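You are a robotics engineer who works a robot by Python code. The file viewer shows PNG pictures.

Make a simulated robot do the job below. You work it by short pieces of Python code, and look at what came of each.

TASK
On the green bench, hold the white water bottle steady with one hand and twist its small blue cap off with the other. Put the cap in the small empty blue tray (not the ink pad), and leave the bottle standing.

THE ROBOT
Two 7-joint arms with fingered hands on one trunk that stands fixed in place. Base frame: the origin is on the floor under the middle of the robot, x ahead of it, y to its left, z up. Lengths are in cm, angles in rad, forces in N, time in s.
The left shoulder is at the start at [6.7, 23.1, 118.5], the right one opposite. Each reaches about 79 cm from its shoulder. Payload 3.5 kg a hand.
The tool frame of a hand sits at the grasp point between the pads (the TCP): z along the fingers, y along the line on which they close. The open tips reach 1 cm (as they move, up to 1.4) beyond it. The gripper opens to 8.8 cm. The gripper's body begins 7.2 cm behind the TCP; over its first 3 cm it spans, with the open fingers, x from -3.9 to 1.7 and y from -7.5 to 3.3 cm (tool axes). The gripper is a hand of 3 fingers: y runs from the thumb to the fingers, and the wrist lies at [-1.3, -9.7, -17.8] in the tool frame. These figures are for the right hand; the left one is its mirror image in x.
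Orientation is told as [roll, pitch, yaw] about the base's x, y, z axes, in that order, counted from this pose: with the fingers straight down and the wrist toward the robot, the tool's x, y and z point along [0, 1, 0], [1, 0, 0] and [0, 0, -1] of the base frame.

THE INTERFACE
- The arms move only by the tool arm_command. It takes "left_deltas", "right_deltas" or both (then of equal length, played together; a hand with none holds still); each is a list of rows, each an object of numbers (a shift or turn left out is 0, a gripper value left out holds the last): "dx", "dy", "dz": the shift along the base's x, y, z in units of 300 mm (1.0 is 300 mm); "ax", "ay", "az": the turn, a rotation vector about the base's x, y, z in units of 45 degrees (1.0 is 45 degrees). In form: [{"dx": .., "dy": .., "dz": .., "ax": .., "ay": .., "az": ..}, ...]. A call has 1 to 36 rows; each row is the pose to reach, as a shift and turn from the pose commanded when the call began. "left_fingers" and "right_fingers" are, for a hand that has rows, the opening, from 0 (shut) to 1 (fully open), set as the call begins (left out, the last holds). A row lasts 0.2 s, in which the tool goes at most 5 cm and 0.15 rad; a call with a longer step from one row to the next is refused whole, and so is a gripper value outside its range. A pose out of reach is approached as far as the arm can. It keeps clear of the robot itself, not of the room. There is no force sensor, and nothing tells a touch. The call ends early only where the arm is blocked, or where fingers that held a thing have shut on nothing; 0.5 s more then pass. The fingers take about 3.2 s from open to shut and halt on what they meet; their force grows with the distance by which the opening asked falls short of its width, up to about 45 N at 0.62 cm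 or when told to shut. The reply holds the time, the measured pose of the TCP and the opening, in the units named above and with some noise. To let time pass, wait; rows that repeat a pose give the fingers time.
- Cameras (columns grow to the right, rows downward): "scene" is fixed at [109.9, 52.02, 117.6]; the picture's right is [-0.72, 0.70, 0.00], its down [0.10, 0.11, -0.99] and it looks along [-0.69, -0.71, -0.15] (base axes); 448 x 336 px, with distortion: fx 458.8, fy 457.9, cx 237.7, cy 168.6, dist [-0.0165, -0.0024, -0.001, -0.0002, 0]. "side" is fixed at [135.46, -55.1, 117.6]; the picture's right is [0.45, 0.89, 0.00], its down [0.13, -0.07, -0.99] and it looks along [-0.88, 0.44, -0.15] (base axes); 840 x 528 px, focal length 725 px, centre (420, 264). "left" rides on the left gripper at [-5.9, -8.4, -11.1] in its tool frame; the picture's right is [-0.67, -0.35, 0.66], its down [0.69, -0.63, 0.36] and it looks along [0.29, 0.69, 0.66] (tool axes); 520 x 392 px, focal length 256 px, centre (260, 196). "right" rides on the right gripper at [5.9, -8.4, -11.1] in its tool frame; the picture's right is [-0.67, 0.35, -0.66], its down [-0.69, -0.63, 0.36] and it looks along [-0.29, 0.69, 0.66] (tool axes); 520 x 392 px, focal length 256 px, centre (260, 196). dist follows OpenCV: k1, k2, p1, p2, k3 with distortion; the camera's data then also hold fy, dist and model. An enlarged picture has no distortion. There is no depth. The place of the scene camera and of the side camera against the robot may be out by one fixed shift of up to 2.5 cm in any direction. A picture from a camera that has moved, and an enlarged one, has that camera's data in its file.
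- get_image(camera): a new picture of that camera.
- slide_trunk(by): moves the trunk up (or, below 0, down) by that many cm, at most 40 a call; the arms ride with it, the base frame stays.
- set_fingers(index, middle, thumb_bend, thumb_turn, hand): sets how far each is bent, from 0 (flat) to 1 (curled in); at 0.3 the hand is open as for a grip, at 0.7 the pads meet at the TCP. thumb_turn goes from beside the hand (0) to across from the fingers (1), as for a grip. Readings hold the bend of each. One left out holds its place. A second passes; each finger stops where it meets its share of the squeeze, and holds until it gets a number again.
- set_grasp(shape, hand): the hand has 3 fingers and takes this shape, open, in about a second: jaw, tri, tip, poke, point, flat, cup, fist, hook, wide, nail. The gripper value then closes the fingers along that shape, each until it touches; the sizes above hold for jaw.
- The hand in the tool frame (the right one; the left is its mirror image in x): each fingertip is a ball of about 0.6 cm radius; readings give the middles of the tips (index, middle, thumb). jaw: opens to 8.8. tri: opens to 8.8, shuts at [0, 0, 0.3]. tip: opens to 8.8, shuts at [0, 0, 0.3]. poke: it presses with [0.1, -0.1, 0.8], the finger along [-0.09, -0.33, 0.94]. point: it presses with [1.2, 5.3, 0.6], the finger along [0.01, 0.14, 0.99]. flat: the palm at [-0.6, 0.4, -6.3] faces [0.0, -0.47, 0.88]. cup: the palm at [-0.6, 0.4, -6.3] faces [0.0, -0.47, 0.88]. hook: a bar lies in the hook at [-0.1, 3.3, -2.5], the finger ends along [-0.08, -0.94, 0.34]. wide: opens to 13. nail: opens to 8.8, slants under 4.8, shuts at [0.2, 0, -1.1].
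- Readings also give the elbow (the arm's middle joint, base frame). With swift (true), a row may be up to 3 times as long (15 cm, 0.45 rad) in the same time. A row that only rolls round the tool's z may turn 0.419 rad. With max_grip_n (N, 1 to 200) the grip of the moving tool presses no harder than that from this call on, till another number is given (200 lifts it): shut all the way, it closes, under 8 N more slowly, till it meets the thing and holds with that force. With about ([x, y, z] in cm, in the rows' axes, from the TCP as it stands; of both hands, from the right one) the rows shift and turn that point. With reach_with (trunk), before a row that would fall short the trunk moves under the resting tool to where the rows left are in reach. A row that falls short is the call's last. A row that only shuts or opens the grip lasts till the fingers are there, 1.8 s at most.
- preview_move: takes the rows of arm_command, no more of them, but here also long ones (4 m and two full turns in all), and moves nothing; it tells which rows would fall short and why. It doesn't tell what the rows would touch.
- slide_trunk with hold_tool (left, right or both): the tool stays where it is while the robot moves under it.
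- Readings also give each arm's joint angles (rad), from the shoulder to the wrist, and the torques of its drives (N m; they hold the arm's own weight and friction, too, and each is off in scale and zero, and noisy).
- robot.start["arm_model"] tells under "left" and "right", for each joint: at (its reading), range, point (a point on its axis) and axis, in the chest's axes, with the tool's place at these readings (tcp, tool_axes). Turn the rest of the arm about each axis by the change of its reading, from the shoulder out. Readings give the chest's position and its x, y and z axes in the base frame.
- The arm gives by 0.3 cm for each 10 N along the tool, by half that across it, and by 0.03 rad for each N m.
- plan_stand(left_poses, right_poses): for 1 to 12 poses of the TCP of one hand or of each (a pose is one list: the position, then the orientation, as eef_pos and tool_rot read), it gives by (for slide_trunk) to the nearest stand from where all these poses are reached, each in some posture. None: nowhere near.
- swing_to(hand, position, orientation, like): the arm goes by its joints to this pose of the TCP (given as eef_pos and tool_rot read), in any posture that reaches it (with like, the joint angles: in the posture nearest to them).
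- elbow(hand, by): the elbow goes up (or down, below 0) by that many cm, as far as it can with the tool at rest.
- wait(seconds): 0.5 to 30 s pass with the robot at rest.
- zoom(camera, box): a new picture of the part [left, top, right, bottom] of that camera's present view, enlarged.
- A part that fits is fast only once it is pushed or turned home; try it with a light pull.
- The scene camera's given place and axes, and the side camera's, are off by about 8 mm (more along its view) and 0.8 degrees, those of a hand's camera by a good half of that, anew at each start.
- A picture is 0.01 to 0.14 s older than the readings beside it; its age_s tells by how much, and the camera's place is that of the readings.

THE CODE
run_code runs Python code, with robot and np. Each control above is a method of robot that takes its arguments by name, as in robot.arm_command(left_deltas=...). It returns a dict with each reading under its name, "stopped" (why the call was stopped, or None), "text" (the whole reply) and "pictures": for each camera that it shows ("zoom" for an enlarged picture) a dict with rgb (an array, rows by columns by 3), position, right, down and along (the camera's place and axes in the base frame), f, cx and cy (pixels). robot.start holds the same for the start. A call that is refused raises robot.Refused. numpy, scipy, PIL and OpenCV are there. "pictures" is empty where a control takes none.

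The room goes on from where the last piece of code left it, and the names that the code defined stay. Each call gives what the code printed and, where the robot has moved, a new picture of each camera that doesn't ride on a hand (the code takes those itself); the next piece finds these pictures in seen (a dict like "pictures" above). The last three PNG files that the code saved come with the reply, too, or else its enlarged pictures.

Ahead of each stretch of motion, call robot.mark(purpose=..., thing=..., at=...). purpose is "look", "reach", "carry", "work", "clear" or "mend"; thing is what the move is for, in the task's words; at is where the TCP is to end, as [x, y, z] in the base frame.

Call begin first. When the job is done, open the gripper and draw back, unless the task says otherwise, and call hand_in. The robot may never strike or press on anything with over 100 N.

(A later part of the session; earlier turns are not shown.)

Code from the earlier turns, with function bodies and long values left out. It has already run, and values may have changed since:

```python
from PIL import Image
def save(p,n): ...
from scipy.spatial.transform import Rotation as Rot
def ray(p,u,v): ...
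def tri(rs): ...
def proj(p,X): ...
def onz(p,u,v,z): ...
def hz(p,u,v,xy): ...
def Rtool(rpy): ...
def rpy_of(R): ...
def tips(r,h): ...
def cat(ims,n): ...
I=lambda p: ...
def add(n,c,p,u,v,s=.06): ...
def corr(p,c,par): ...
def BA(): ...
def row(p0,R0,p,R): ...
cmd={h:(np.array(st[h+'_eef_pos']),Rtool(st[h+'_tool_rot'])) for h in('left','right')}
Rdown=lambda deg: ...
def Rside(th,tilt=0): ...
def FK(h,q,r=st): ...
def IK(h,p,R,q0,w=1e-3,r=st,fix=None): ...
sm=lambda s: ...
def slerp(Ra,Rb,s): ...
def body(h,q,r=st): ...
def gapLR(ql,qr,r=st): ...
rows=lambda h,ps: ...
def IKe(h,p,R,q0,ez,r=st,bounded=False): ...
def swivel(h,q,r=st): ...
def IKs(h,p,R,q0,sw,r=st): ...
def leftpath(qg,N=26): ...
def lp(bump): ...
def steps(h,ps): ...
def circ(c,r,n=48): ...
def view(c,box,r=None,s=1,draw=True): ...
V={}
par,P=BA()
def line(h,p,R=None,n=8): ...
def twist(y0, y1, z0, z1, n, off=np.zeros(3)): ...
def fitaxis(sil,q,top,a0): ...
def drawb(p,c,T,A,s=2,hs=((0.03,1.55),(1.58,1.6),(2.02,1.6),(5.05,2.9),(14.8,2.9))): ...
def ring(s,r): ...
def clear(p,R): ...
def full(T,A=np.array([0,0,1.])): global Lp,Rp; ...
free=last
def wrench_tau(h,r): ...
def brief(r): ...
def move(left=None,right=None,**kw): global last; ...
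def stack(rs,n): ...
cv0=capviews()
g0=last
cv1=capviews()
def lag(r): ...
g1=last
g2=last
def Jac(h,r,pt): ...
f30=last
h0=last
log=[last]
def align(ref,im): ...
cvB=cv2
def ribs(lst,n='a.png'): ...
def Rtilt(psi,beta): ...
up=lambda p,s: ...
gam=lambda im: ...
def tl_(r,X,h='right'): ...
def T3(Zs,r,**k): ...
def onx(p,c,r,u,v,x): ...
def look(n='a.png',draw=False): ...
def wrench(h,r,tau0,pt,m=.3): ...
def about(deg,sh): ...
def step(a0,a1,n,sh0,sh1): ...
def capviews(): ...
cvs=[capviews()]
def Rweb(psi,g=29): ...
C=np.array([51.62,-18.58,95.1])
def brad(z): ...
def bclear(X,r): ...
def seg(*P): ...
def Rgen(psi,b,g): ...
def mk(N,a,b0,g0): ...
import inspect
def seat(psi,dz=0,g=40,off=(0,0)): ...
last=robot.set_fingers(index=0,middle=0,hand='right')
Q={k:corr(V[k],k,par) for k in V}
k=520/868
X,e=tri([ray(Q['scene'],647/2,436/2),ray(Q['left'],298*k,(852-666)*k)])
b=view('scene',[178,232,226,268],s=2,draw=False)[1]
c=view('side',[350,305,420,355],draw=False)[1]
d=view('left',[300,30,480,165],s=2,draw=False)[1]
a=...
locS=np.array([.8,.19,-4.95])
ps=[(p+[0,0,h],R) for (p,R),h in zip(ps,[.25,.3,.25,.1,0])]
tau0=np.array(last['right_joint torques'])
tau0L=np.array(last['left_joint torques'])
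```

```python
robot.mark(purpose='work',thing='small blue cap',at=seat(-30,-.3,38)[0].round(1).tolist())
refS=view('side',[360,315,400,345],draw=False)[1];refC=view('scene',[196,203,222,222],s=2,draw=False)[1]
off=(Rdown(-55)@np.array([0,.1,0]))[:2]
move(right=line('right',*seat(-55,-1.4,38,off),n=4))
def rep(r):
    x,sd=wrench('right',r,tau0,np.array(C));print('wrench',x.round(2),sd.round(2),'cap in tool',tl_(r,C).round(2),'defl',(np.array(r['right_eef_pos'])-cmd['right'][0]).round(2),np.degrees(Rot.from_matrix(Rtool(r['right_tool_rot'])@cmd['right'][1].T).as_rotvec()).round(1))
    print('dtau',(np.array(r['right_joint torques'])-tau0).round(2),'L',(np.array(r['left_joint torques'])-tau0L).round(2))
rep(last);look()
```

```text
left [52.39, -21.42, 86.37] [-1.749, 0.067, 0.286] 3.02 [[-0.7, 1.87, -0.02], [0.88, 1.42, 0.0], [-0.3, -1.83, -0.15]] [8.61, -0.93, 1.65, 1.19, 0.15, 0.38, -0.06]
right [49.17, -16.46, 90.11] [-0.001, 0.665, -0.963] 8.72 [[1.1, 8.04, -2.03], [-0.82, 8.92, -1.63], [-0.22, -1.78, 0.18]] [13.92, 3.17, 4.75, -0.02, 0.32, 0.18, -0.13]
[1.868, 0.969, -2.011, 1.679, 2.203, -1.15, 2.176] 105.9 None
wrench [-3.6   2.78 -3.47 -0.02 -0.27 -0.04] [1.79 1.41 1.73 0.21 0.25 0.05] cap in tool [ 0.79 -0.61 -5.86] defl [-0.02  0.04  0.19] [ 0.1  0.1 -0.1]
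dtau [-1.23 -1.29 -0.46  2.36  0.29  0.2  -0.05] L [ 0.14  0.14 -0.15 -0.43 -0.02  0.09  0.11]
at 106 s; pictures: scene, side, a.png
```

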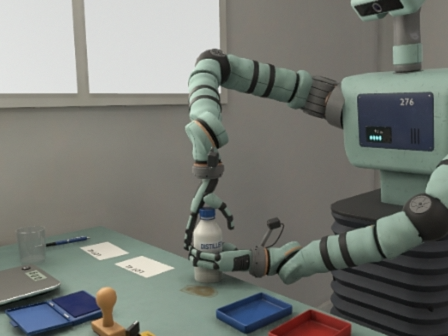

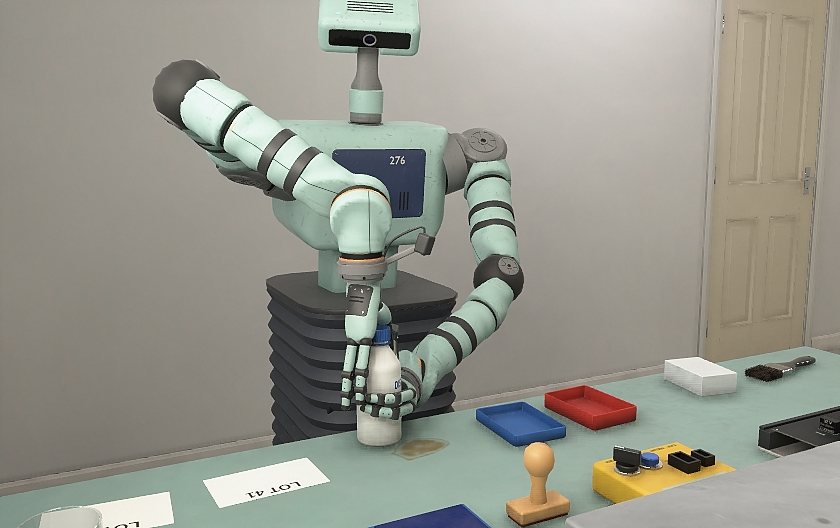

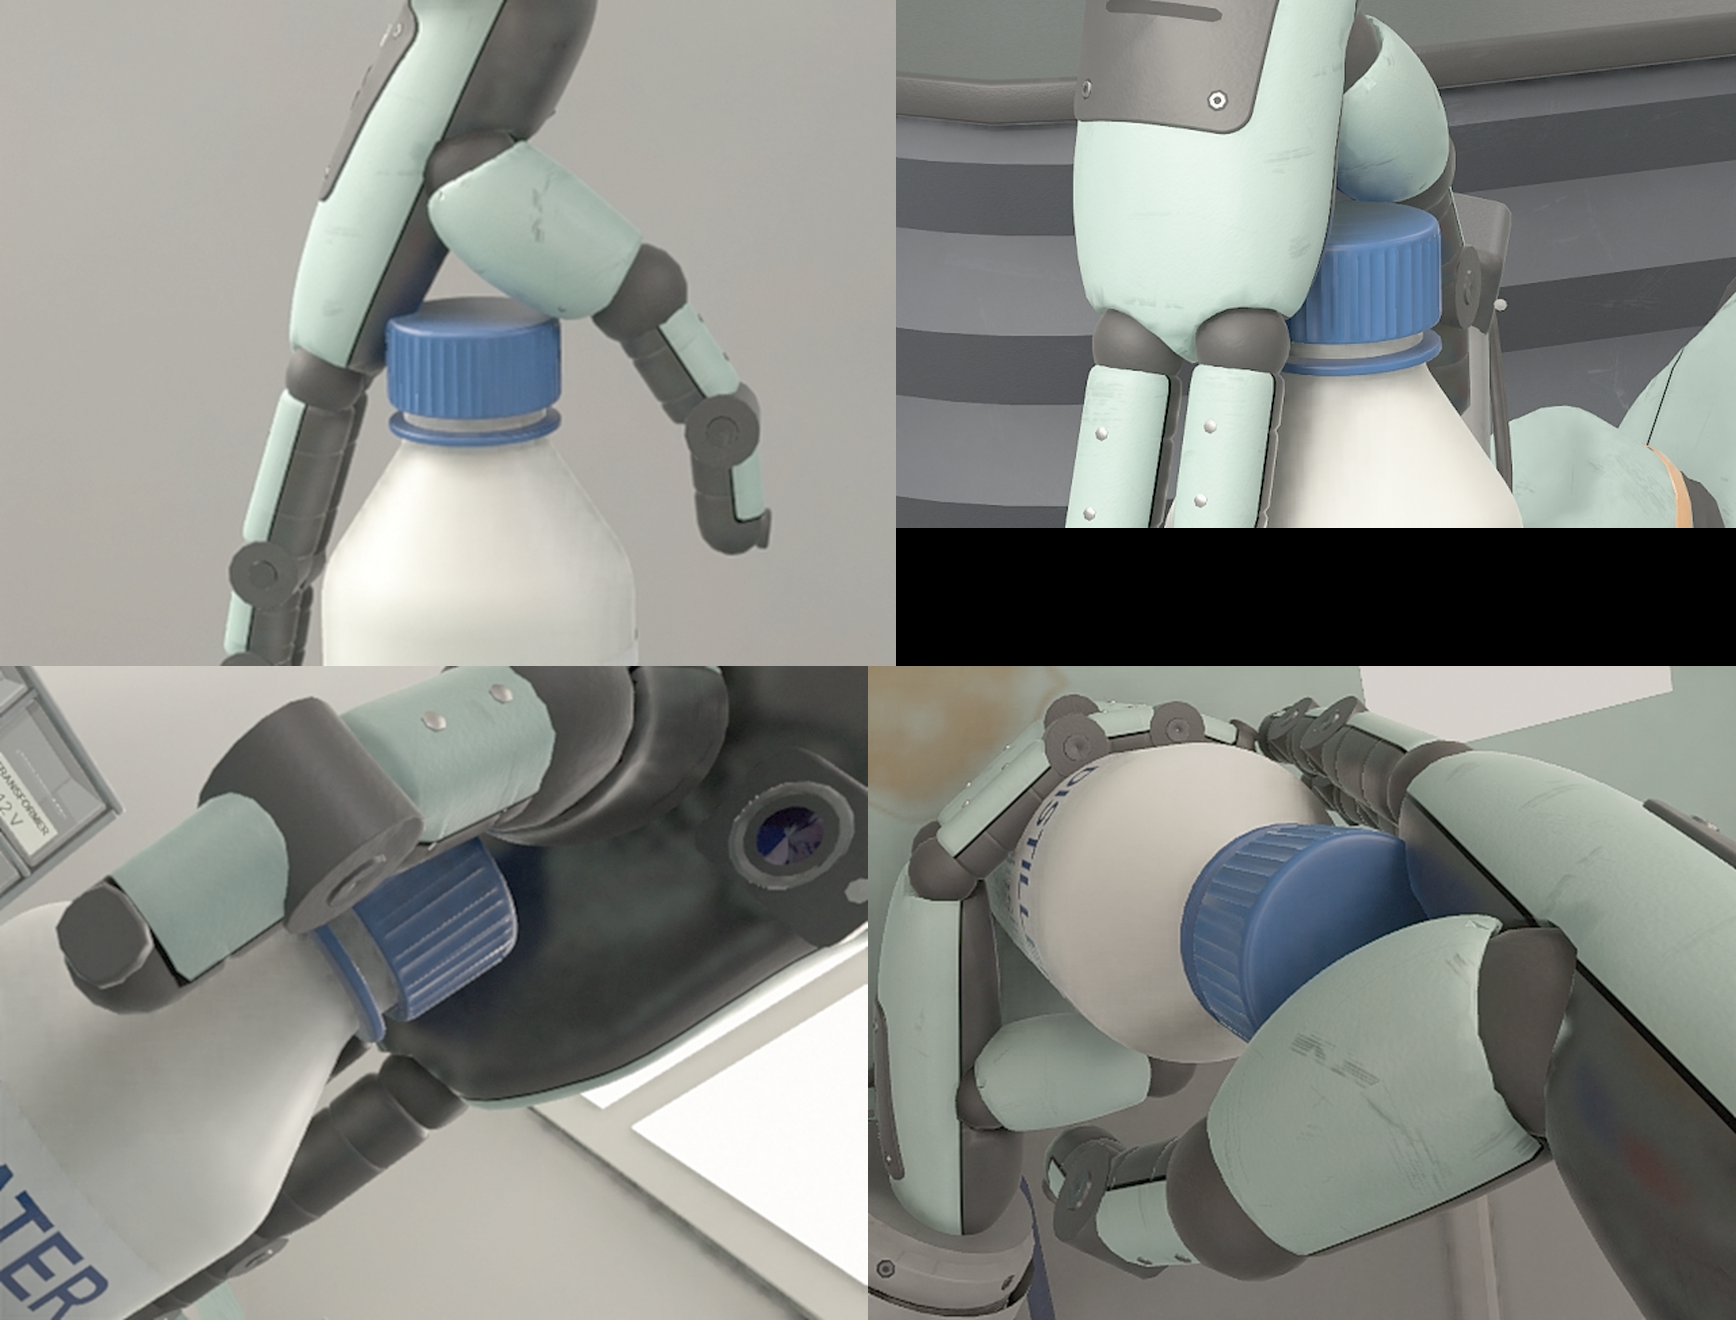

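```python
found={}
def scan(n,v,d=0):
    if isinstance(v,dict) and 'right_fingertips' in v: found.setdefault(v['time_s'],(n,v))
    elif d<2 and isinstance(v,(list,tuple)):
        for i,w in enumerate(v):scan(f'{n}[{i}]',w,d+1)
    elif d<2 and isinstance(v,dict):
        for i,w in list(v.items()):scan(f'{n}[{i}]',w,d+1)
for n,v in list(globals().items()):
    if not n.startswith('__') and n!='found':scan(n,v)
for t in sorted(found):
    n,r=found[t];print(t,n,r['right_shape'],r['right_eef_pos'],r['right_tool_rot'],r['right_bend'],r['right_fingertips'],r['right_joint torques'][4:],r['left_joint torques'][4:])
print(robot.start.keys())
import os;print(os.listdir('.'))
```

```text
0.0 st jaw [40.03, -39.27, 116.41] [0.003, 0.001, 0.0] [0.3, 0.3, 0.3, 0.97] [[0.44, 4.85, 0.21], [-0.85, 5.0, 0.27], [-0.04, -5.08, 0.06]] [-0.06, 0.4, -0.02] [-0.42, -0.22, 0.01]
36.0 free tri [51.45, -18.32, 94.5] [-0.004, -0.003, -0.788] [0.39, 0.56, 0.56, 1.0] [[0.39, 3.58, 0.63], [-0.82, 2.2, 0.2], [0.12, -1.77, 0.12]] [-0.32, -0.43, 0.01] [-0.07, 0.31, -0.18]
38.4 g0 tri [51.47, -18.34, 94.55] [-0.002, -0.004, -0.788] [0.58, 0.59, 0.58, 1.0] [[0.82, 1.84, 0.39], [-0.83, 1.88, 0.19], [0.04, -1.84, 0.17]] [0.12, 0.01, -0.09] [0.06, 0.32, -0.14]
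40.1 g1 tri [51.39, -18.4, 94.49] [-0.005, -0.005, -0.45] [0.57, 0.61, 0.58, 0.98] [[0.62, 1.98, 0.43], [-0.91, 1.8, 0.17], [0.58, -1.62, 0.11]] [-0.23, 0.66, -0.16] [0.44, 1.78, -0.13]
41.6 g2 tri [51.71, -18.48, 94.74] [-0.007, -0.004, -0.177] [0.67, 0.69, 0.8, 1.0] [[0.8, 1.0, 0.21], [-0.71, 1.02, 0.03], [-0.72, 0.3, -0.51]] [0.92, 2.07, -0.01] [0.98, 2.26, -0.2]
43.0 g3 tri [51.75, -18.56, 97.97] [-0.003, 0.002, -0.172] [0.42, 0.42, 0.41, 0.99] [[0.71, 3.69, 0.25], [-0.74, 3.53, 0.32], [-0.07, -3.81, 0.38]] [-0.2, -0.13, -0.05] [0.28, 0.43, 0.0]
45.2 f30 tri [51.64, -18.16, 94.41] [-0.001, -0.002, -0.522] [0.42, 0.42, 0.41, 0.99] [[0.71, 3.69, 0.25], [-0.74, 3.53, 0.32], [-0.07, -3.81, 0.38]] [-0.29, -0.23, 0.0] [0.27, 0.44, -0.03]
47.5 h0 tri [51.59, -18.18, 94.38] [0.001, -0.003, -0.521] [0.59, 0.61, 0.6, 1.0] [[0.76, 1.81, 0.26], [-0.81, 1.51, 0.34], [0.01, -1.77, 0.18]] [-0.44, -0.09, 0.04] [0.07, 0.56, -0.16]
48.6 log[1] tri [51.63, -18.12, 94.4] [-0.003, -0.007, -0.285] [0.59, 0.63, 0.59, 0.97] [[0.94, 1.83, 0.37], [-0.86, 1.4, 0.28], [0.56, -1.71, 0.21]] [-0.44, 0.73, -0.06] [0.04, 1.23, -0.22]
49.7 log[2] tri [51.62, -18.21, 94.4] [-0.004, -0.004, -0.163] [0.59, 0.63, 0.58, 0.96] [[0.84, 1.77, 0.25], [-0.86, 1.4, 0.28], [0.72, -1.72, 0.15]] [-0.22, 0.66, -0.13] [0.09, 1.19, -0.11]
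50.6 log[3] tri [51.57, -18.16, 94.42] [-0.005, 0.001, -0.069] [0.59, 0.64, 0.59, 0.96] [[0.84, 1.77, 0.25], [-0.82, 1.29, 0.32], [0.72, -1.72, 0.15]] [-0.25, 1.15, -0.35] [0.23, 1.64, -0.23]
51.2 log[4] tri [51.64, -18.18, 94.31] [-0.008, -0.005, 0.034] [0.59, 0.65, 0.59, 0.94] [[0.84, 1.77, 0.25], [-0.87, 1.17, 0.17], [0.83, -1.78, 0.21]] [-0.25, 1.49, -0.35] [0.14, 1.94, -0.26]
52.1 log[5] tri [51.67, -18.15, 94.31] [-0.005, -0.003, 0.137] [0.59, 0.67, 0.59, 0.91] [[0.74, 1.76, 0.3], [-0.95, 1.11, 0.17], [1.14, -1.69, 0.24]] [-0.04, 1.88, -0.34] [0.11, 1.97, -0.24]
52.8 log[6] tri [51.66, -18.18, 94.4] [-0.008, -0.007, 0.247] [0.59, 0.68, 0.6, 0.9] [[0.64, 1.88, 0.33], [-0.93, 1.0, 0.18], [1.42, -1.58, 0.14]] [-0.01, 1.99, -0.29] [0.11, 2.08, -0.29]
57.1 fs tri [51.87, -18.71, 94.3] [1.149, 0.001, 0.001] [0.46, 0.47, 0.46, 1.0] [[0.67, 3.2, 0.31], [-0.65, 3.15, 0.33], [-0.03, -3.36, 0.21]] [0.02, 0.57, -0.01] [0.53, 0.67, 0.02]
62.6 r tri [52.19, -18.58, 94.61] [1.148, 0.007, 0.413] [0.72, 0.7, 0.67, 1.0] [[0.49, 0.43, -0.06], [-0.73, 0.88, 0.1], [-0.09, 0.47, -0.76]] [-0.23, 1.79, -0.15] [1.17, 1.47, 0.14]
65.0 fo tri [53.03, -21.01, 94.78] [1.149, 0.007, 0.418] [0.45, 0.46, 0.44, 0.99] [[0.77, 3.32, 0.42], [-0.76, 3.22, 0.43], [-0.04, -3.39, 0.27]] [0.27, 0.5, 0.01] [0.31, 0.58, 0.06]
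68.6 fr_ tri [50.65, -15.01, 92.06] [1.254, 0.002, 0.175] [0.45, 0.46, 0.44, 0.99] [[0.77, 3.32, 0.42], [-0.76, 3.22, 0.43], [-0.04, -3.39, 0.27]] [0.11, 0.72, -0.1] [0.25, 0.16, -0.23]
76.8 pre fingers [50.02, -14.25, 93.5] [1.391, -0.002, 0.316] [0.5, 0.49, 0.45, 0.99] [[0.4, 2.72, 0.46], [-0.88, 2.88, 0.4], [-0.04, -3.41, 0.29]] [0.1, 0.69, 0.0] [-0.2, -0.12, -0.04]
104.6 r_free fingers [49.0, -16.18, 91.48] [0.0, 0.665, -0.965] [0.0, 0.0, 0.82, 0.86] [[1.1, 8.04, -2.03], [-0.82, 8.92, -1.63], [0.07, -0.25, 0.09]] [0.03, -0.02, -0.08] [0.17, 0.29, -0.17]
105.9 last fingers [49.17, -16.46, 90.11] [-0.001, 0.665, -0.963] [0.0, 0.0, 0.48, 1.0] [[1.1, 8.04, -2.03], [-0.82, 8.92, -1.63], [-0.22, -1.78, 0.18]] [0.32, 0.18, -0.13] [0.15, 0.38, -0.06]
dict_keys(['stopped', 'text', 'time_s', 'left_eef_pos', 'left_tool_rot', 'left_finger_gap', 'left_shape', 'left_bend', 'left_fingertips', 'left_joint angles', 'left_joint torques', 'left_elbow', 'right_eef_pos', 'right_tool_rot', 'right_finger_gap', 'right_shape', 'right_bend', 'right_fingertips', 'right_joint angles', 'right_joint torques', 'right_elbow', 'trunk travel left (down, up)', 'chest position', 'chest axes', 'pictures', 'arm_model'])
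['h_8.png', 'now.json', '.link', 'z_left.png', 'f_3.png', 'h_2.png', 'z_scene.png', 'f_7.png', 'h_6.png', 'f_8.png', '.new', 'h_10.png', 'a.png', 'h_4.png', 'h_5.png', '.mark', 'c.png', 'z_side.png', 'f_9.png', 'zt_scene.png', '.shown', 'h_1.png', 'h_9.png', 'h_3.png', 'h_7.png', 'l0.png', 'f_5.png', 'f_1.png', 'zt_side.png', 'printed.txt', 'h_11.png', 'pics', 'f_6.png', 'f_4.png', 'r0.png', 'f_10.png', 'z_right.png', 'zt_left.png', 'f_11.png', 'b.png', 'f_2.png']
at 106 s; pictures: none, as the robot has not moved
```

```python
def desc(v,d=0):
    if isinstance(v,Image.Image):return f'Img{v.size}'
    if isinstance(v,dict):return 'reading' if 'time_s' in v else ('pic' if 'rgb' in v else 'dict')
    if isinstance(v,(list,tuple)) and d<3:return [desc(w,d+1) for w in v[:8]]
    return type(v).__name__
for n,v in list(globals().items()):
    s=str(desc(v))
    if 'Img' in s:print(n,s[:300])
for t in sorted(found):print(t,found[t][1]['right_finger_gap'])
```

```text
c Img(840, 528)
b Img(896, 666)
im Img(840, 528)
d Img(1040, 784)
cv0 ['Img(520, 392)', 'Img(520, 392)', 'Img(520, 392)']
cv1 ['Img(520, 392)', 'Img(520, 392)', 'Img(520, 392)']
cvs [['Img(520, 392)', 'Img(520, 392)', 'Img(527, 392)'], ['Img(520, 392)', 'Img(520, 392)', 'Img(527, 392)'], ['Img(520, 392)', 'Img(520, 392)', 'Img(527, 392)']]
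cv ['Img(520, 392)', 'Img(520, 392)', 'Img(520, 392)']
cvB ['Img(520, 392)', 'Img(520, 392)', 'Img(520, 392)']
ref ['NoneType', 'Img(520, 392)']
refS Img(840, 528)
refC Img(896, 666)
0.0 8.78
36.0 4.77
38.4 2.5
40.1 2.47
41.6 1.47
43.0 6.18
45.2 6.17
47.5 1.88
48.6 1.73
49.7 1.72
50.6 1.66
51.2 1.65
52.1 1.6
52.8 1.6
57.1 5.21
62.6 1.3
65.0 5.55
68.6 5.55
76.8 4.72
104.6 7.08
105.9 8.72
at 106 s; pictures: none, as the robot has not moved
```

```python
stack([cv0,cv1]+cvs,'a.png');stack([cv,cvB],'b.png')
```

```text
at 106 s; pictures: a.png, b.png
```

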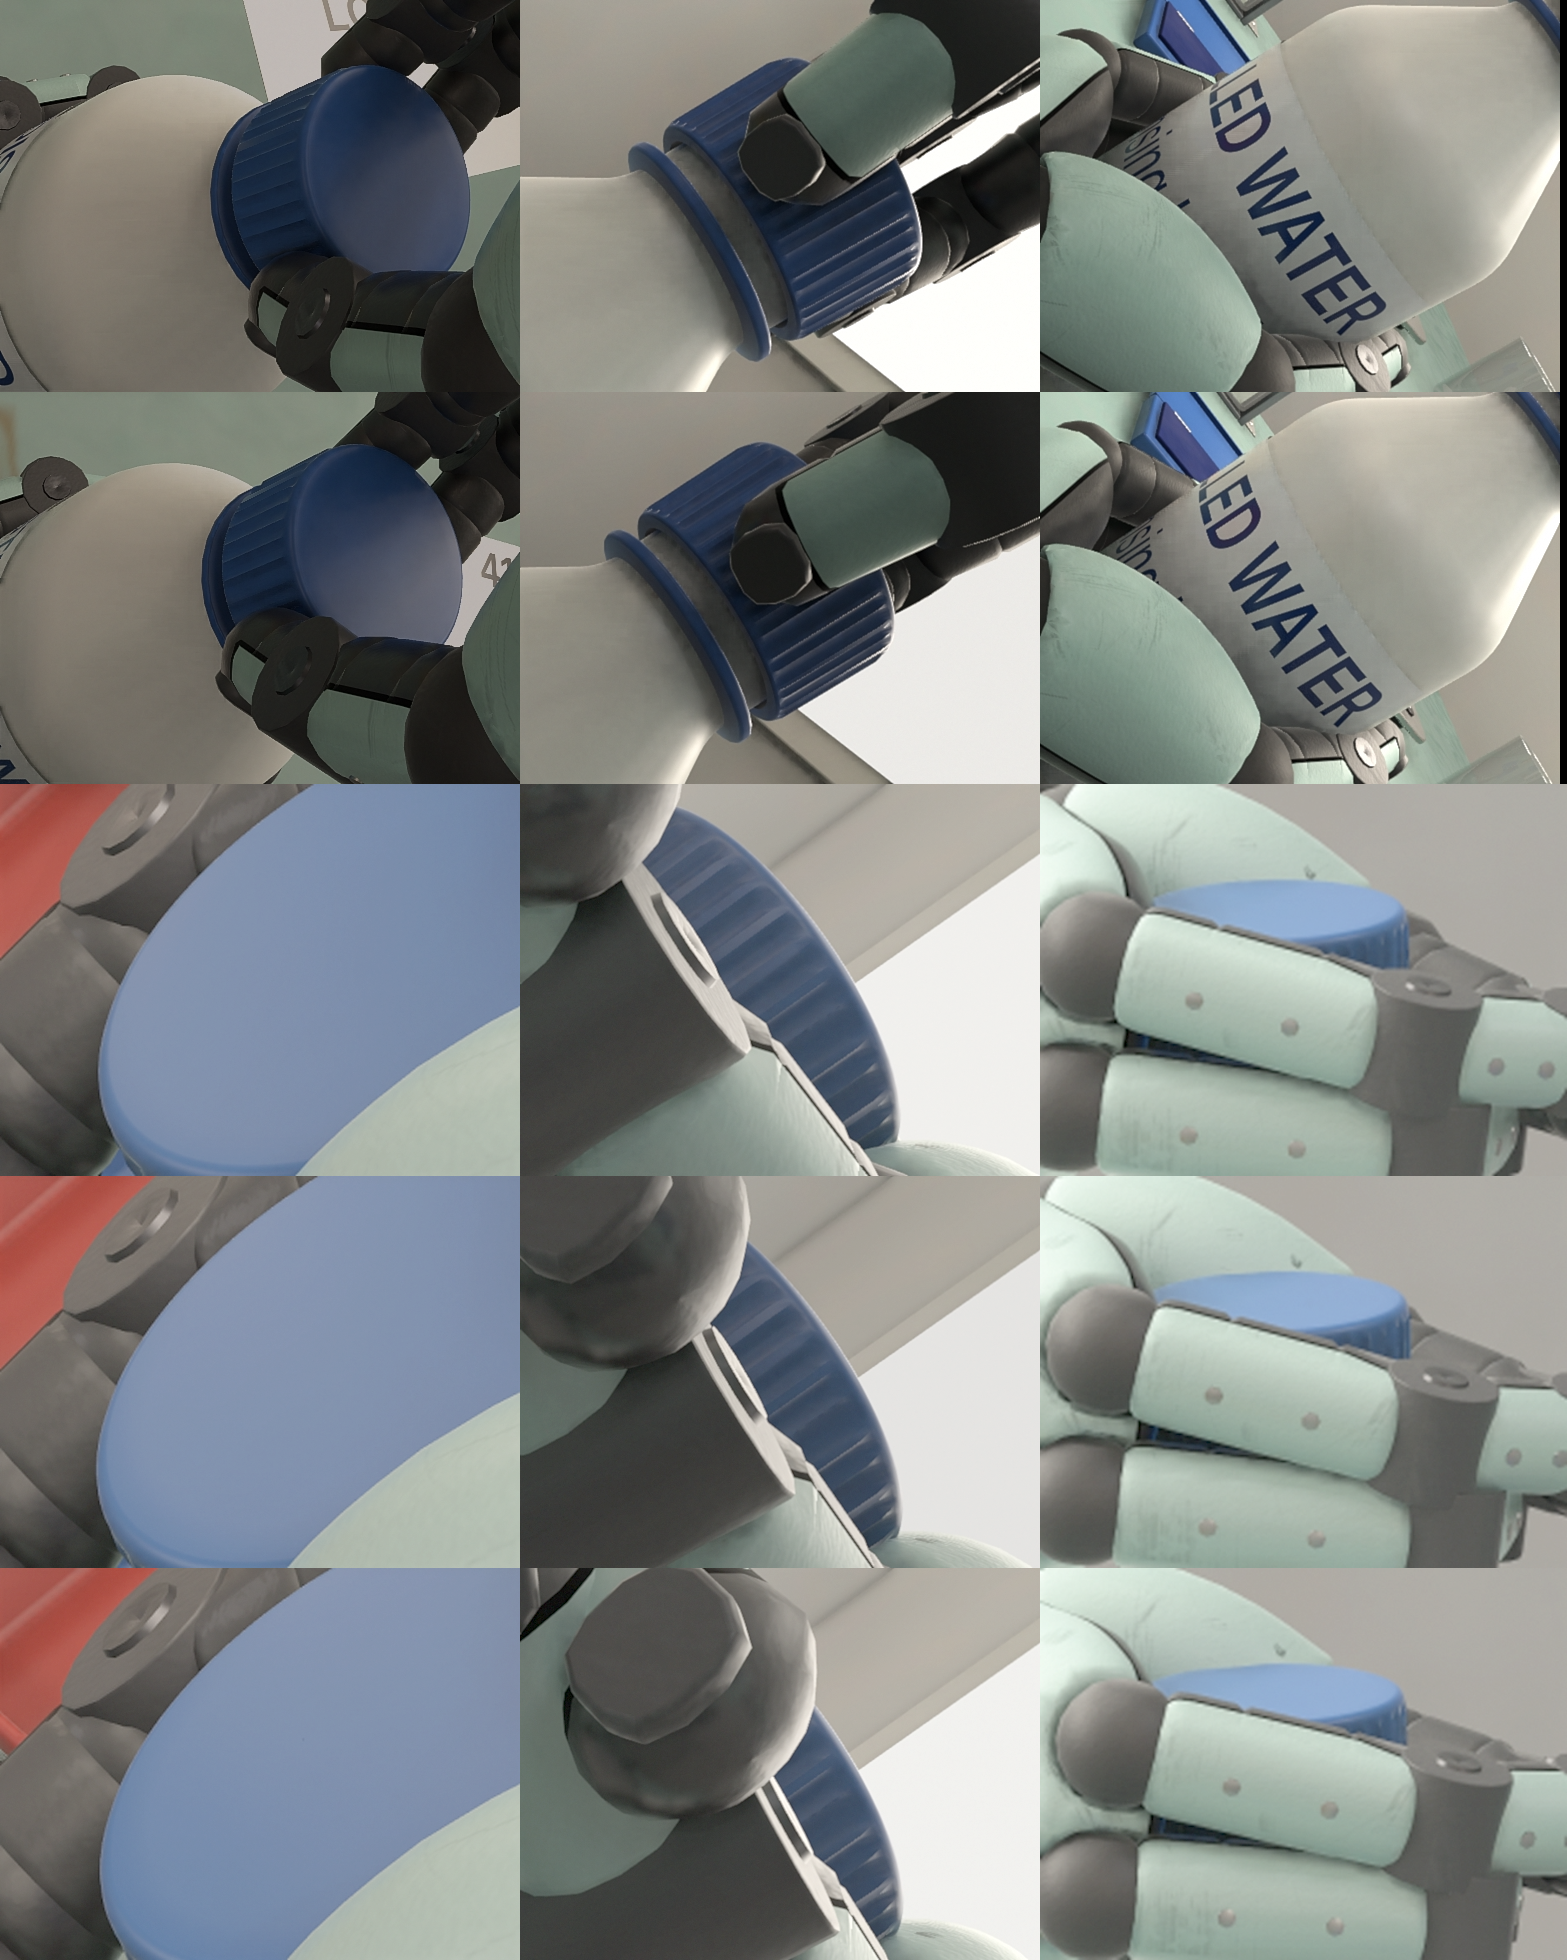

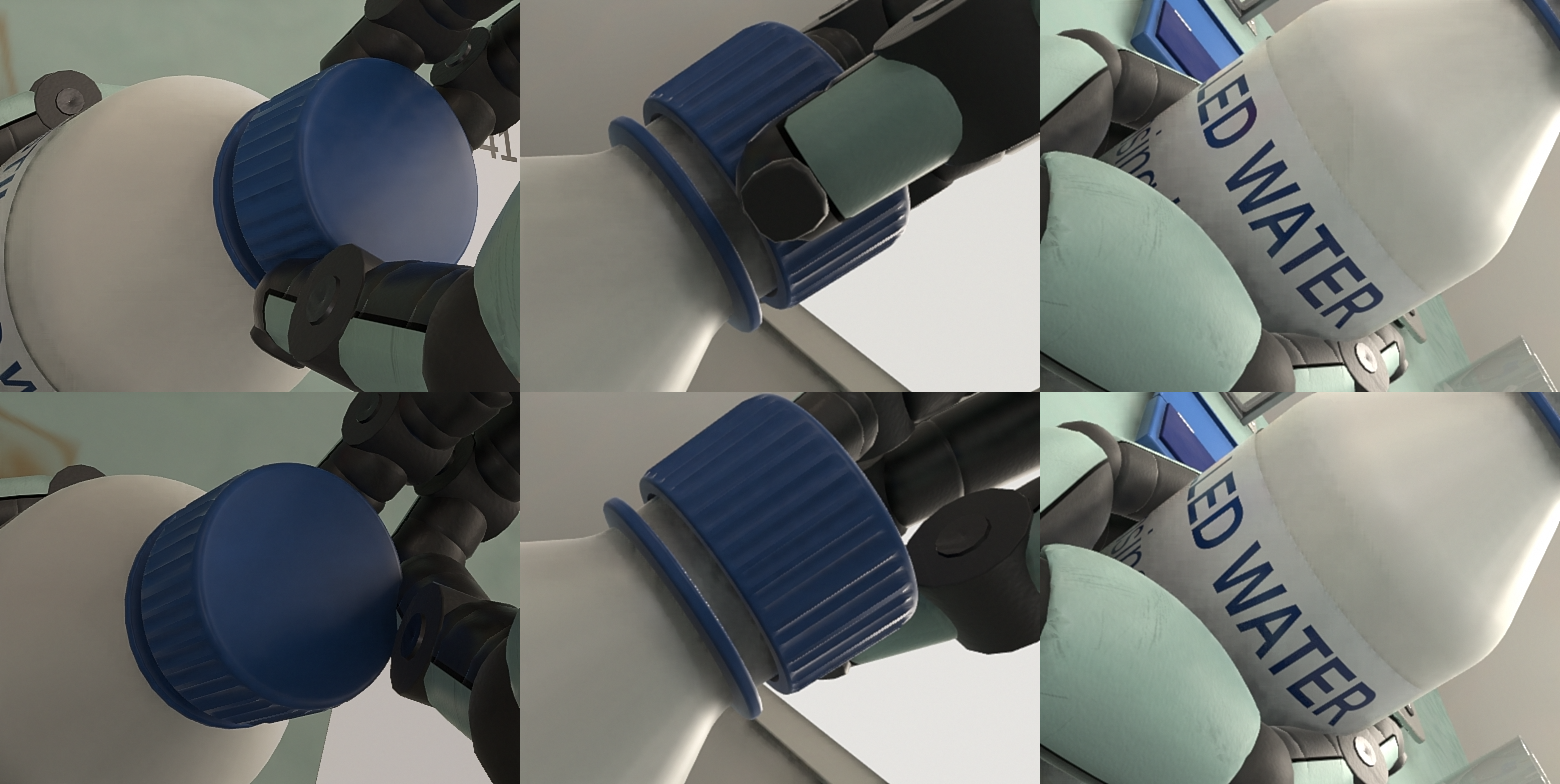

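```python
print(Jac('right',log[5],np.array([C[0],C[1],94.2])).round(3))
print(Jac('left',log[5],np.array([C[0],C[1],94.2])).round(3))
P=np.array([C[0],C[1],94.2])
for nm,base,L in(('24N',free,[g0,g1,g2]),('45N',f30,[h0]+log[1:])):
    for r_ in L:
        x,sd=wrench('right',r_,np.array(base['right_joint torques']),P);xl,sl=wrench('left',r_,np.array(base['left_joint torques']),P)
        print(nm,round(np.degrees(r_['right_tool_rot'][2])),x.round(2),'L',xl.round(2),(np.array(r_['right_joint torques'])-base['right_joint torques']).round(2),r_['left_eef_pos'],r_['left_tool_rot'],r_['left_fingertips'])
print(sd,sl)
```

```text
[[ 0.2   0.14  0.45  0.04 -0.95  0.29]
 [ 0.11 -0.45  0.13 -0.12 -0.3  -0.95]
 [ 0.16  0.21  0.37  0.64 -0.76  0.15]
 [-0.32  0.25 -0.04  0.11  0.28  0.95]
 [-0.15  0.04 -0.07  0.38  0.87 -0.3 ]
 [-0.04  0.19  0.    0.97  0.19  0.13]
 [ 0.    0.03  0.01  0.6   0.08 -0.8 ]]
[[ 0.1  -0.14  0.46 -0.04 -0.96 -0.29]
 [ 0.32  0.45 -0.21  0.74 -0.22  0.64]
 [ 0.29  0.22  0.17 -0.61  0.18  0.77]
 [-0.2  -0.15  0.31 -0.79 -0.15 -0.59]
 [ 0.14  0.09 -0.07 -0.4   0.86  0.32]
 [ 0.04 -0.09 -0.12  0.05  0.82 -0.57]
 [ 0.05  0.08  0.01 -0.82  0.56 -0.15]]
24N -45 [-0.87  1.35 -2.27 -0.    0.08  0.05] L [ 1.42 -0.13  0.42  0.02 -0.01  0.02] [-0.57 -1.17 -0.48  0.55  0.44  0.44 -0.1 ] [52.29, -20.99, 86.79] [-1.834, 0.091, 0.281] [[-0.83, 2.24, 0.07], [0.88, 1.74, 0.12], [-0.13, -2.05, -0.02]]
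24N -26 [-1.15  6.59 -0.39 -0.04 -0.09  0.37] L [ 1.24 -4.07 -5.88 -0.21  0.29 -0.21] [ 0.63 -3.45  1.48  2.15  0.09  1.09 -0.17] [52.31, -20.9, 86.92] [-1.831, 0.078, 0.289] [[-0.25, 2.26, 0.05], [0.74, 1.59, 0.09], [-0.13, -2.05, -0.02]]
24N -10 [-5.3  12.25 -4.07 -0.05 -0.18  0.36] L [ 9.01 -7.62 -5.76 -0.08  0.11 -0.27] [-1.71 -6.84  0.98  5.21  1.24  2.5  -0.02] [52.12, -20.62, 87.09] [-1.836, 0.084, 0.289] [[-0.47, 2.06, 0.12], [0.74, 1.59, 0.09], [-0.13, -2.05, -0.02]]
45N -30 [0.75 0.66 0.96 0.09 0.05 0.03] L [-1.74 -0.85 -0.63 -0.01  0.06  0.03] [ 1.34  0.26  0.37 -0.15 -0.15  0.14  0.04] [52.3, -20.95, 86.93] [-1.827, 0.088, 0.279] [[-0.47, 2.06, 0.12], [0.92, 1.57, 0.11], [-0.13, -2.05, -0.02]]
45N -16 [0.39 4.29 1.46 0.24 0.05 0.4 ] L [-0.44 -3.23 -2.36 -0.03  0.07 -0.35] [ 0.84 -0.88  1.97  1.15 -0.15  0.96 -0.06] [52.51, -20.96, 86.87] [-1.828, 0.087, 0.284] [[-0.47, 2.06, 0.12], [0.92, 1.57, 0.11], [-0.13, -2.05, -0.02]]
45N -9 [-0.9   4.36  0.1   0.05 -0.06  0.36] L [-1.22 -1.84 -3.02 -0.07  0.06 -0.43] [ 0.82 -2.    0.88  1.72  0.07  0.89 -0.13] [52.52, -20.99, 86.89] [-1.83, 0.085, 0.288] [[-0.42, 2.1, 0.16], [0.92, 1.57, 0.11], [-0.13, -2.05, -0.02]]
45N -4 [-0.61  4.78  0.9   0.35  0.05  0.87] L [ 1.1  -4.66 -4.36 -0.09  0.03 -0.41] [ 0.32 -1.35  1.82  2.16  0.04  1.38 -0.35] [52.51, -20.95, 86.92] [-1.83, 0.086, 0.293] [[-0.42, 2.1, 0.16], [0.92, 1.57, 0.11], [-0.12, -1.94, 0.02]]
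45N 2 [-0.03  6.14  1.35  0.4   0.11  0.99] L [ 0.47 -5.1  -4.9  -0.05  0.11 -0.65] [ 0.58 -1.93  2.43  2.34  0.04  1.72 -0.35] [52.47, -20.83, 86.99] [-1.83, 0.085, 0.295] [[-0.42, 2.1, 0.16], [0.92, 1.57, 0.11], [-0.12, -1.94, 0.02]]
45N 8 [-0.67  7.46  1.41  0.46  0.13  1.08] L [ 0.52 -4.95 -5.65 -0.12  0.02 -0.71] [ 0.51 -2.55  2.67  2.94  0.25  2.11 -0.34] [52.44, -20.78, 86.89] [-1.83, 0.085, 0.295] [[-0.42, 2.1, 0.16], [0.92, 1.57, 0.11], [-0.12, -1.94, 0.02]]
45N 14 [-1.57  7.6   2.03  0.49 -0.01  1.05] L [ 0.43 -5.36 -5.48 -0.05  0.1  -0.75] [ 0.75 -2.33  2.66  3.48  0.28  2.22 -0.29] [52.45, -20.8, 86.88] [-1.828, 0.085, 0.297] [[-0.42, 2.1, 0.16], [0.92, 1.57, 0.11], [-0.12, -1.94, 0.02]]
[1.7  1.48 1.66 0.25 0.25 0.15] [1.64 1.64 1.21 0.23 0.23 0.3 ]
at 106 s; pictures: none, as the robot has not moved
```

```python
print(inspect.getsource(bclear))
p0,R0=cmd['right'];R1=Rweb(-40,5);p1=np.array([C[0],C[1],97.2])
n=8;ps=[]
for i in range(1,n+1):
    s=sm(i/n);sz=sm(min(1,i/(n-1.5)));sr=sm(max(0,(i-.5)/(n-.5)))
    p=p0+(p1-p0)*sr;p[2]=p0[2]+(p1[2]-p0[2])*sz;ps.append((p,slerp(R0,R1,sr)))
loc={'thumb':([-.22,-1.78,.18],.65),'tIP':([0,-2.6,-1.6],.75),'tball':([0,-3.1,-4.4],.95),'idx':([1.1,8.04,-2.03],.6),'mid':([-.82,8.92,-1.63],.6),'pip':([.9,5.5,-4.2],.7),'mcp':([.8,2.5,-6.65],.72)}
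for p,R in [cmd['right']]+ps:print(p.round(1),{k:round(float(bclear(p+R@np.array(v[0]),v[1])),2) for k,v in loc.items()})
print(steps('right',ps));psUp=ps
```

```text
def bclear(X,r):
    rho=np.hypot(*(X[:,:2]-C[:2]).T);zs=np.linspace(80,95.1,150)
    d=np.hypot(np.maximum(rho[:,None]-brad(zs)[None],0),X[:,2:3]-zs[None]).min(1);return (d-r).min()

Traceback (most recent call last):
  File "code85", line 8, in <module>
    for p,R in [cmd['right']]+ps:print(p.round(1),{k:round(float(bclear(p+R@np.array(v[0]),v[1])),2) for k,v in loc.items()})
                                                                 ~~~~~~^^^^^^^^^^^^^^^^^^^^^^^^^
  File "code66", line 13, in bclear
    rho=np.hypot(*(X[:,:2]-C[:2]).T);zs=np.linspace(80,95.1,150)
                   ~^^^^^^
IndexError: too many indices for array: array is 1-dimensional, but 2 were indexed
at 106 s; pictures: none, as the robot has not moved
```

```python
for p,R in [cmd['right']]+ps:print(p.round(1),{k:round(float(bclear((p+R@np.array(v[0]))[None],v[1])),2) for k,v in loc.items()})
print(steps('right',ps));psUp=ps
```

```text
[ 49.2 -16.5  89.9] {'thumb': 1.37, 'tIP': 1.8, 'tball': 0.39, 'idx': 1.0, 'mid': 1.69, 'pip': 0.22, 'mcp': 0.63}
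[ 49.2 -16.5  90.4] {'thumb': 1.56, 'tIP': 1.85, 'tball': 0.53, 'idx': 1.06, 'mid': 1.75, 'pip': 0.33, 'mcp': 0.64}
[ 49.4 -16.7  91.6] {'thumb': 1.9, 'tIP': 1.71, 'tball': 1.31, 'idx': 1.5, 'mid': 2.16, 'pip': 1.32, 'mcp': 0.8}
[ 49.8 -17.   93.1] {'thumb': 1.75, 'tIP': 1.58, 'tball': 2.68, 'idx': 2.38, 'mid': 2.86, 'pip': 2.23, 'mcp': 2.3}
[ 50.3 -17.4  94.8] {'thumb': 1.23, 'tIP': 2.15, 'tball': 4.17, 'idx': 4.29, 'mid': 4.49, 'pip': 2.97, 'mcp': 4.37}
[ 50.8 -17.8  96.2] {'thumb': 1.28, 'tIP': 2.97, 'tball': 5.39, 'idx': 5.07, 'mid': 5.72, 'pip': 4.51, 'mcp': 6.26}
[ 51.2 -18.2  97.1] {'thumb': 1.6, 'tIP': 3.46, 'tball': 6.03, 'idx': 6.05, 'mid': 6.58, 'pip': 5.81, 'mcp': 7.49}
[ 51.5 -18.5  97.2] {'thumb': 1.5, 'tIP': 3.35, 'tball': 5.97, 'idx': 6.66, 'mid': 7.19, 'pip': 6.36, 'mcp': 7.85}
[ 51.6 -18.6  97.2] {'thumb': 1.43, 'tIP': 3.26, 'tball': 5.89, 'idx': 6.87, 'mid': 7.41, 'pip': 6.52, 'mcp': 7.93}
(np.float64(1.766454106406361), 0.12492245081483817)
at 106 s; pictures: none, as the robot has not moved
```

```python
p0,R0=cmd['right'];R1=Rweb(-38,4);p1=np.array([C[0]+.05,C[1],94.8])
n=7;ps=[]
for i in range(1,n+1):
    sz=sm(min(1,i/(n-1)));sr=sm(i/n)
    p=p0+(p1-p0)*sr;p[2]=p0[2]+(p1[2]-p0[2])*sz;ps.append((p,slerp(R0,R1,sr)))
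loc['thumb']=([0,-5,.1],.65);loc['tIP']=([0,-5,-1.8],.75)
cl=[{k:round(float(bclear((p+R@np.array(v[0]))[None],v[1])),2) for k,v in loc.items()} for p,R in ps]
print([min(c_.values()) for c_ in cl],steps('right',ps));assert min(min(c_.values()) for c_ in cl)>.2
robot.mark(purpose='mend',thing='small blue cap',at=p1.round(1).tolist())
last=robot.set_fingers(thumb_bend=0.3,thumb_turn=1,hand='right');brief(last)
move(right=ps)
last=robot.set_grasp(shape='tri',hand='right');brief(last);print(tl_(last,C))
look(draw=True)
```

```text
[0.48, 0.83, 1.91, 2.83, 3.27, 2.86, 2.69] (np.float64(1.362684015670697), 0.1407837106561634)
left [52.4, -21.42, 86.36] [-1.752, 0.066, 0.286] 3.02 [[-0.7, 1.87, -0.02], [0.88, 1.42, 0.0], [-0.3, -1.83, -0.15]] [8.84, -0.88, 1.98, 1.26, 0.24, 0.44, -0.14]
right [49.18, -16.47, 90.11] [-0.003, 0.665, -0.963] 11.83 [[1.1, 8.04, -2.03], [-0.82, 8.92, -1.63], [-0.01, -5.02, 0.04]] [14.23, 2.39, 4.79, -0.36, 0.3, 0.16, -0.11]
[1.868, 0.969, -2.011, 1.677, 2.204, -1.152, 2.175] 106.8 None
left [52.44, -21.44, 86.35] [-1.752, 0.067, 0.286] 3.06 [[-0.53, 1.96, 0.0], [0.88, 1.42, 0.0], [-0.3, -1.83, -0.15]] [8.67, -0.35, 2.02, 1.3, 0.23, 0.26, -0.15]
right [51.63, -18.35, 94.9] [-0.001, 0.071, -0.66] 11.83 [[1.1, 8.04, -2.03], [-0.82, 8.92, -1.63], [-0.01, -5.02, 0.04]] [14.34, 2.86, 4.44, -2.54, -0.16, -0.26, -0.08]
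[2.138, 0.867, -2.192, 1.916, 1.674, -1.272, 2.529] 108.6 None
left [52.44, -21.44, 86.35] [-1.752, 0.067, 0.286] 3.06 [[-0.53, 1.96, 0.0], [0.88, 1.42, 0.0], [-0.3, -1.83, -0.15]] [8.6, -0.48, 1.98, 1.17, 0.18, 0.26, -0.11]
right [51.62, -18.35, 94.89] [0.0, 0.072, -0.662] 8.49 [[0.85, 5.0, 0.16], [-0.69, 5.1, 0.38], [-0.01, -5.02, 0.04]] [14.67, 3.76, 4.24, -2.17, -0.2, -0.23, -0.03]
[2.138, 0.867, -2.19, 1.916, 1.676, -1.274, 2.527] 109.5 None
[-0.18  0.13 -0.22]
at 109 s; pictures: scene, side, a.png
```

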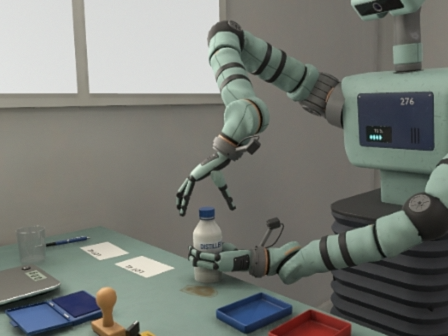

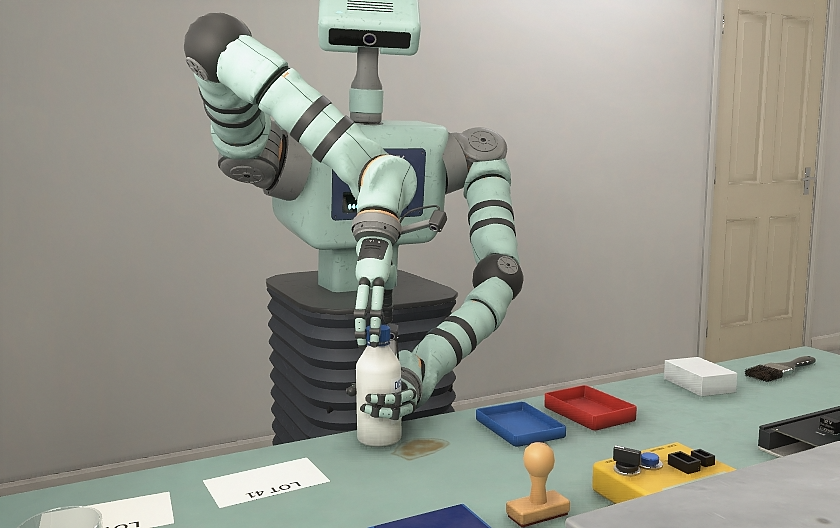

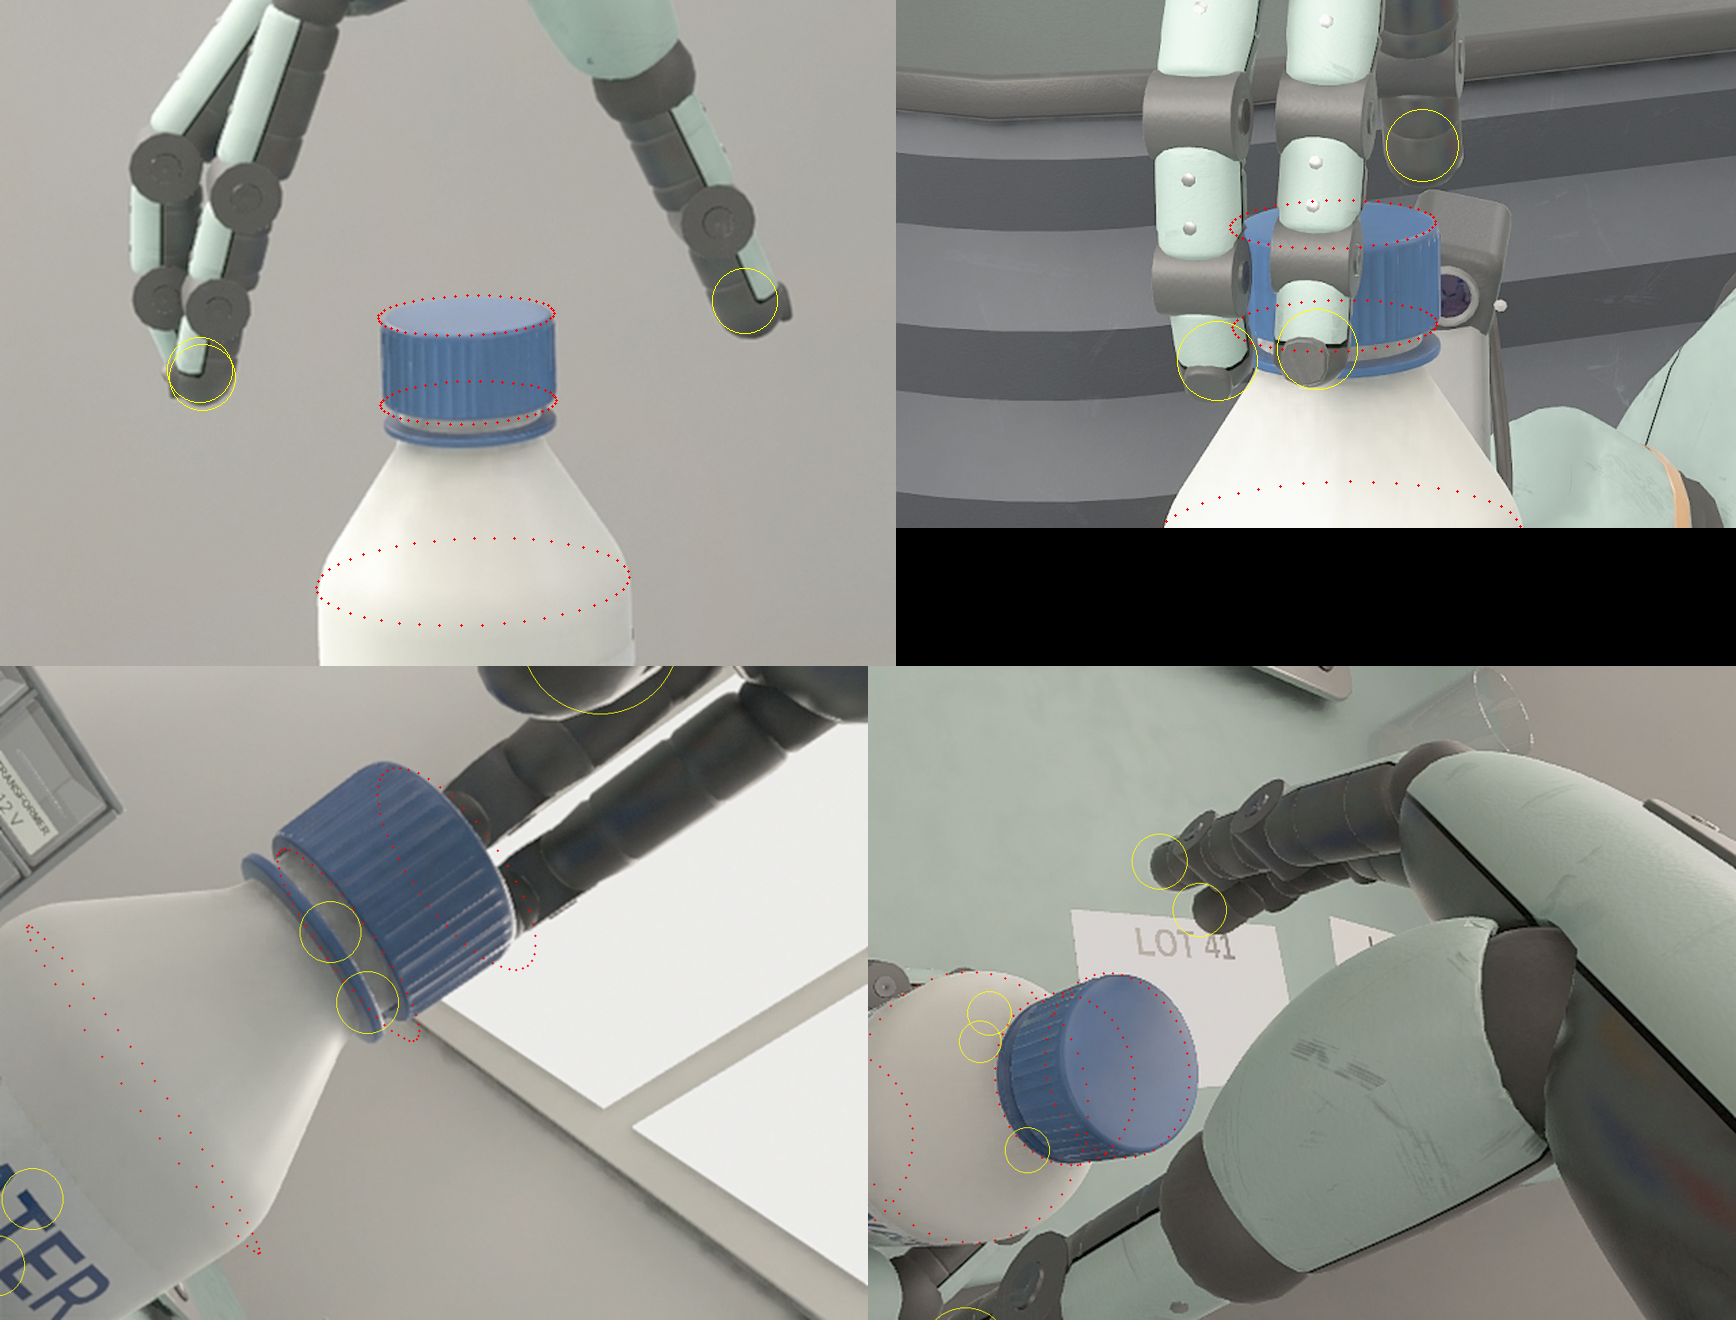

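```python
tau0=np.array(last['right_joint torques']);tau0L=np.array(last['left_joint torques'])
ref=[None,view('left',[315,85,425,190],draw=False)[1]]
def circ3(r):
    t=np.array(r['right_fingertips'])[:,:2];A=2*(t[1:]-t[0]);b=(t[1:]**2).sum(1)-(t[0]**2).sum();c=np.linalg.solve(A,b);return c.round(2),round(float(np.linalg.norm(t[0]-c)),2)
def close_up():
    return [gam(view('scene',[192,202,222,224],s=2,draw=False)[1]),gam(view('right',[205,190,325,280],s=2,draw=False)[1]).resize((884,666))]
p2=p1+Rdown(-38)@np.array([-.15,.1,.1])
robot.mark(purpose='reach',thing='small blue cap',at=p2.round(1).tolist())
move(right=line('right',p2,n=2)+[(p2,R1)]*12,right_fingers=0,max_grip_n=5)
print(circ3(last),tips(last,'right'));G=[(5,last,close_up())];stack([g[2] for g in G],'a.png')
```

```text
left [52.43, -21.43, 86.35] [-1.751, 0.065, 0.284] 3.06 [[-0.53, 1.96, 0.0], [0.88, 1.42, 0.0], [-0.3, -1.83, -0.15]] [8.58, -0.51, 1.91, 1.29, 0.21, 0.34, -0.12]
right [51.59, -18.72, 94.92] [0.0, 0.072, -0.662] 2.63 [[0.6, 1.94, 0.36], [-0.69, 1.79, 0.25], [-0.03, -2.08, 0.38]] [14.86, 3.4, 4.27, -1.76, -0.12, -0.11, 0.01]
[2.135, 0.876, -2.194, 1.92, 1.667, -1.271, 2.527] 112.5 None
(array([ 0.18, -0.05]), 2.04) [[ 53.46 -19.42  94.42]
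 [ 52.56 -20.35  94.54]
 [ 49.91 -17.45  94.69]]
at 113 s; pictures: scene, side, a.png
```

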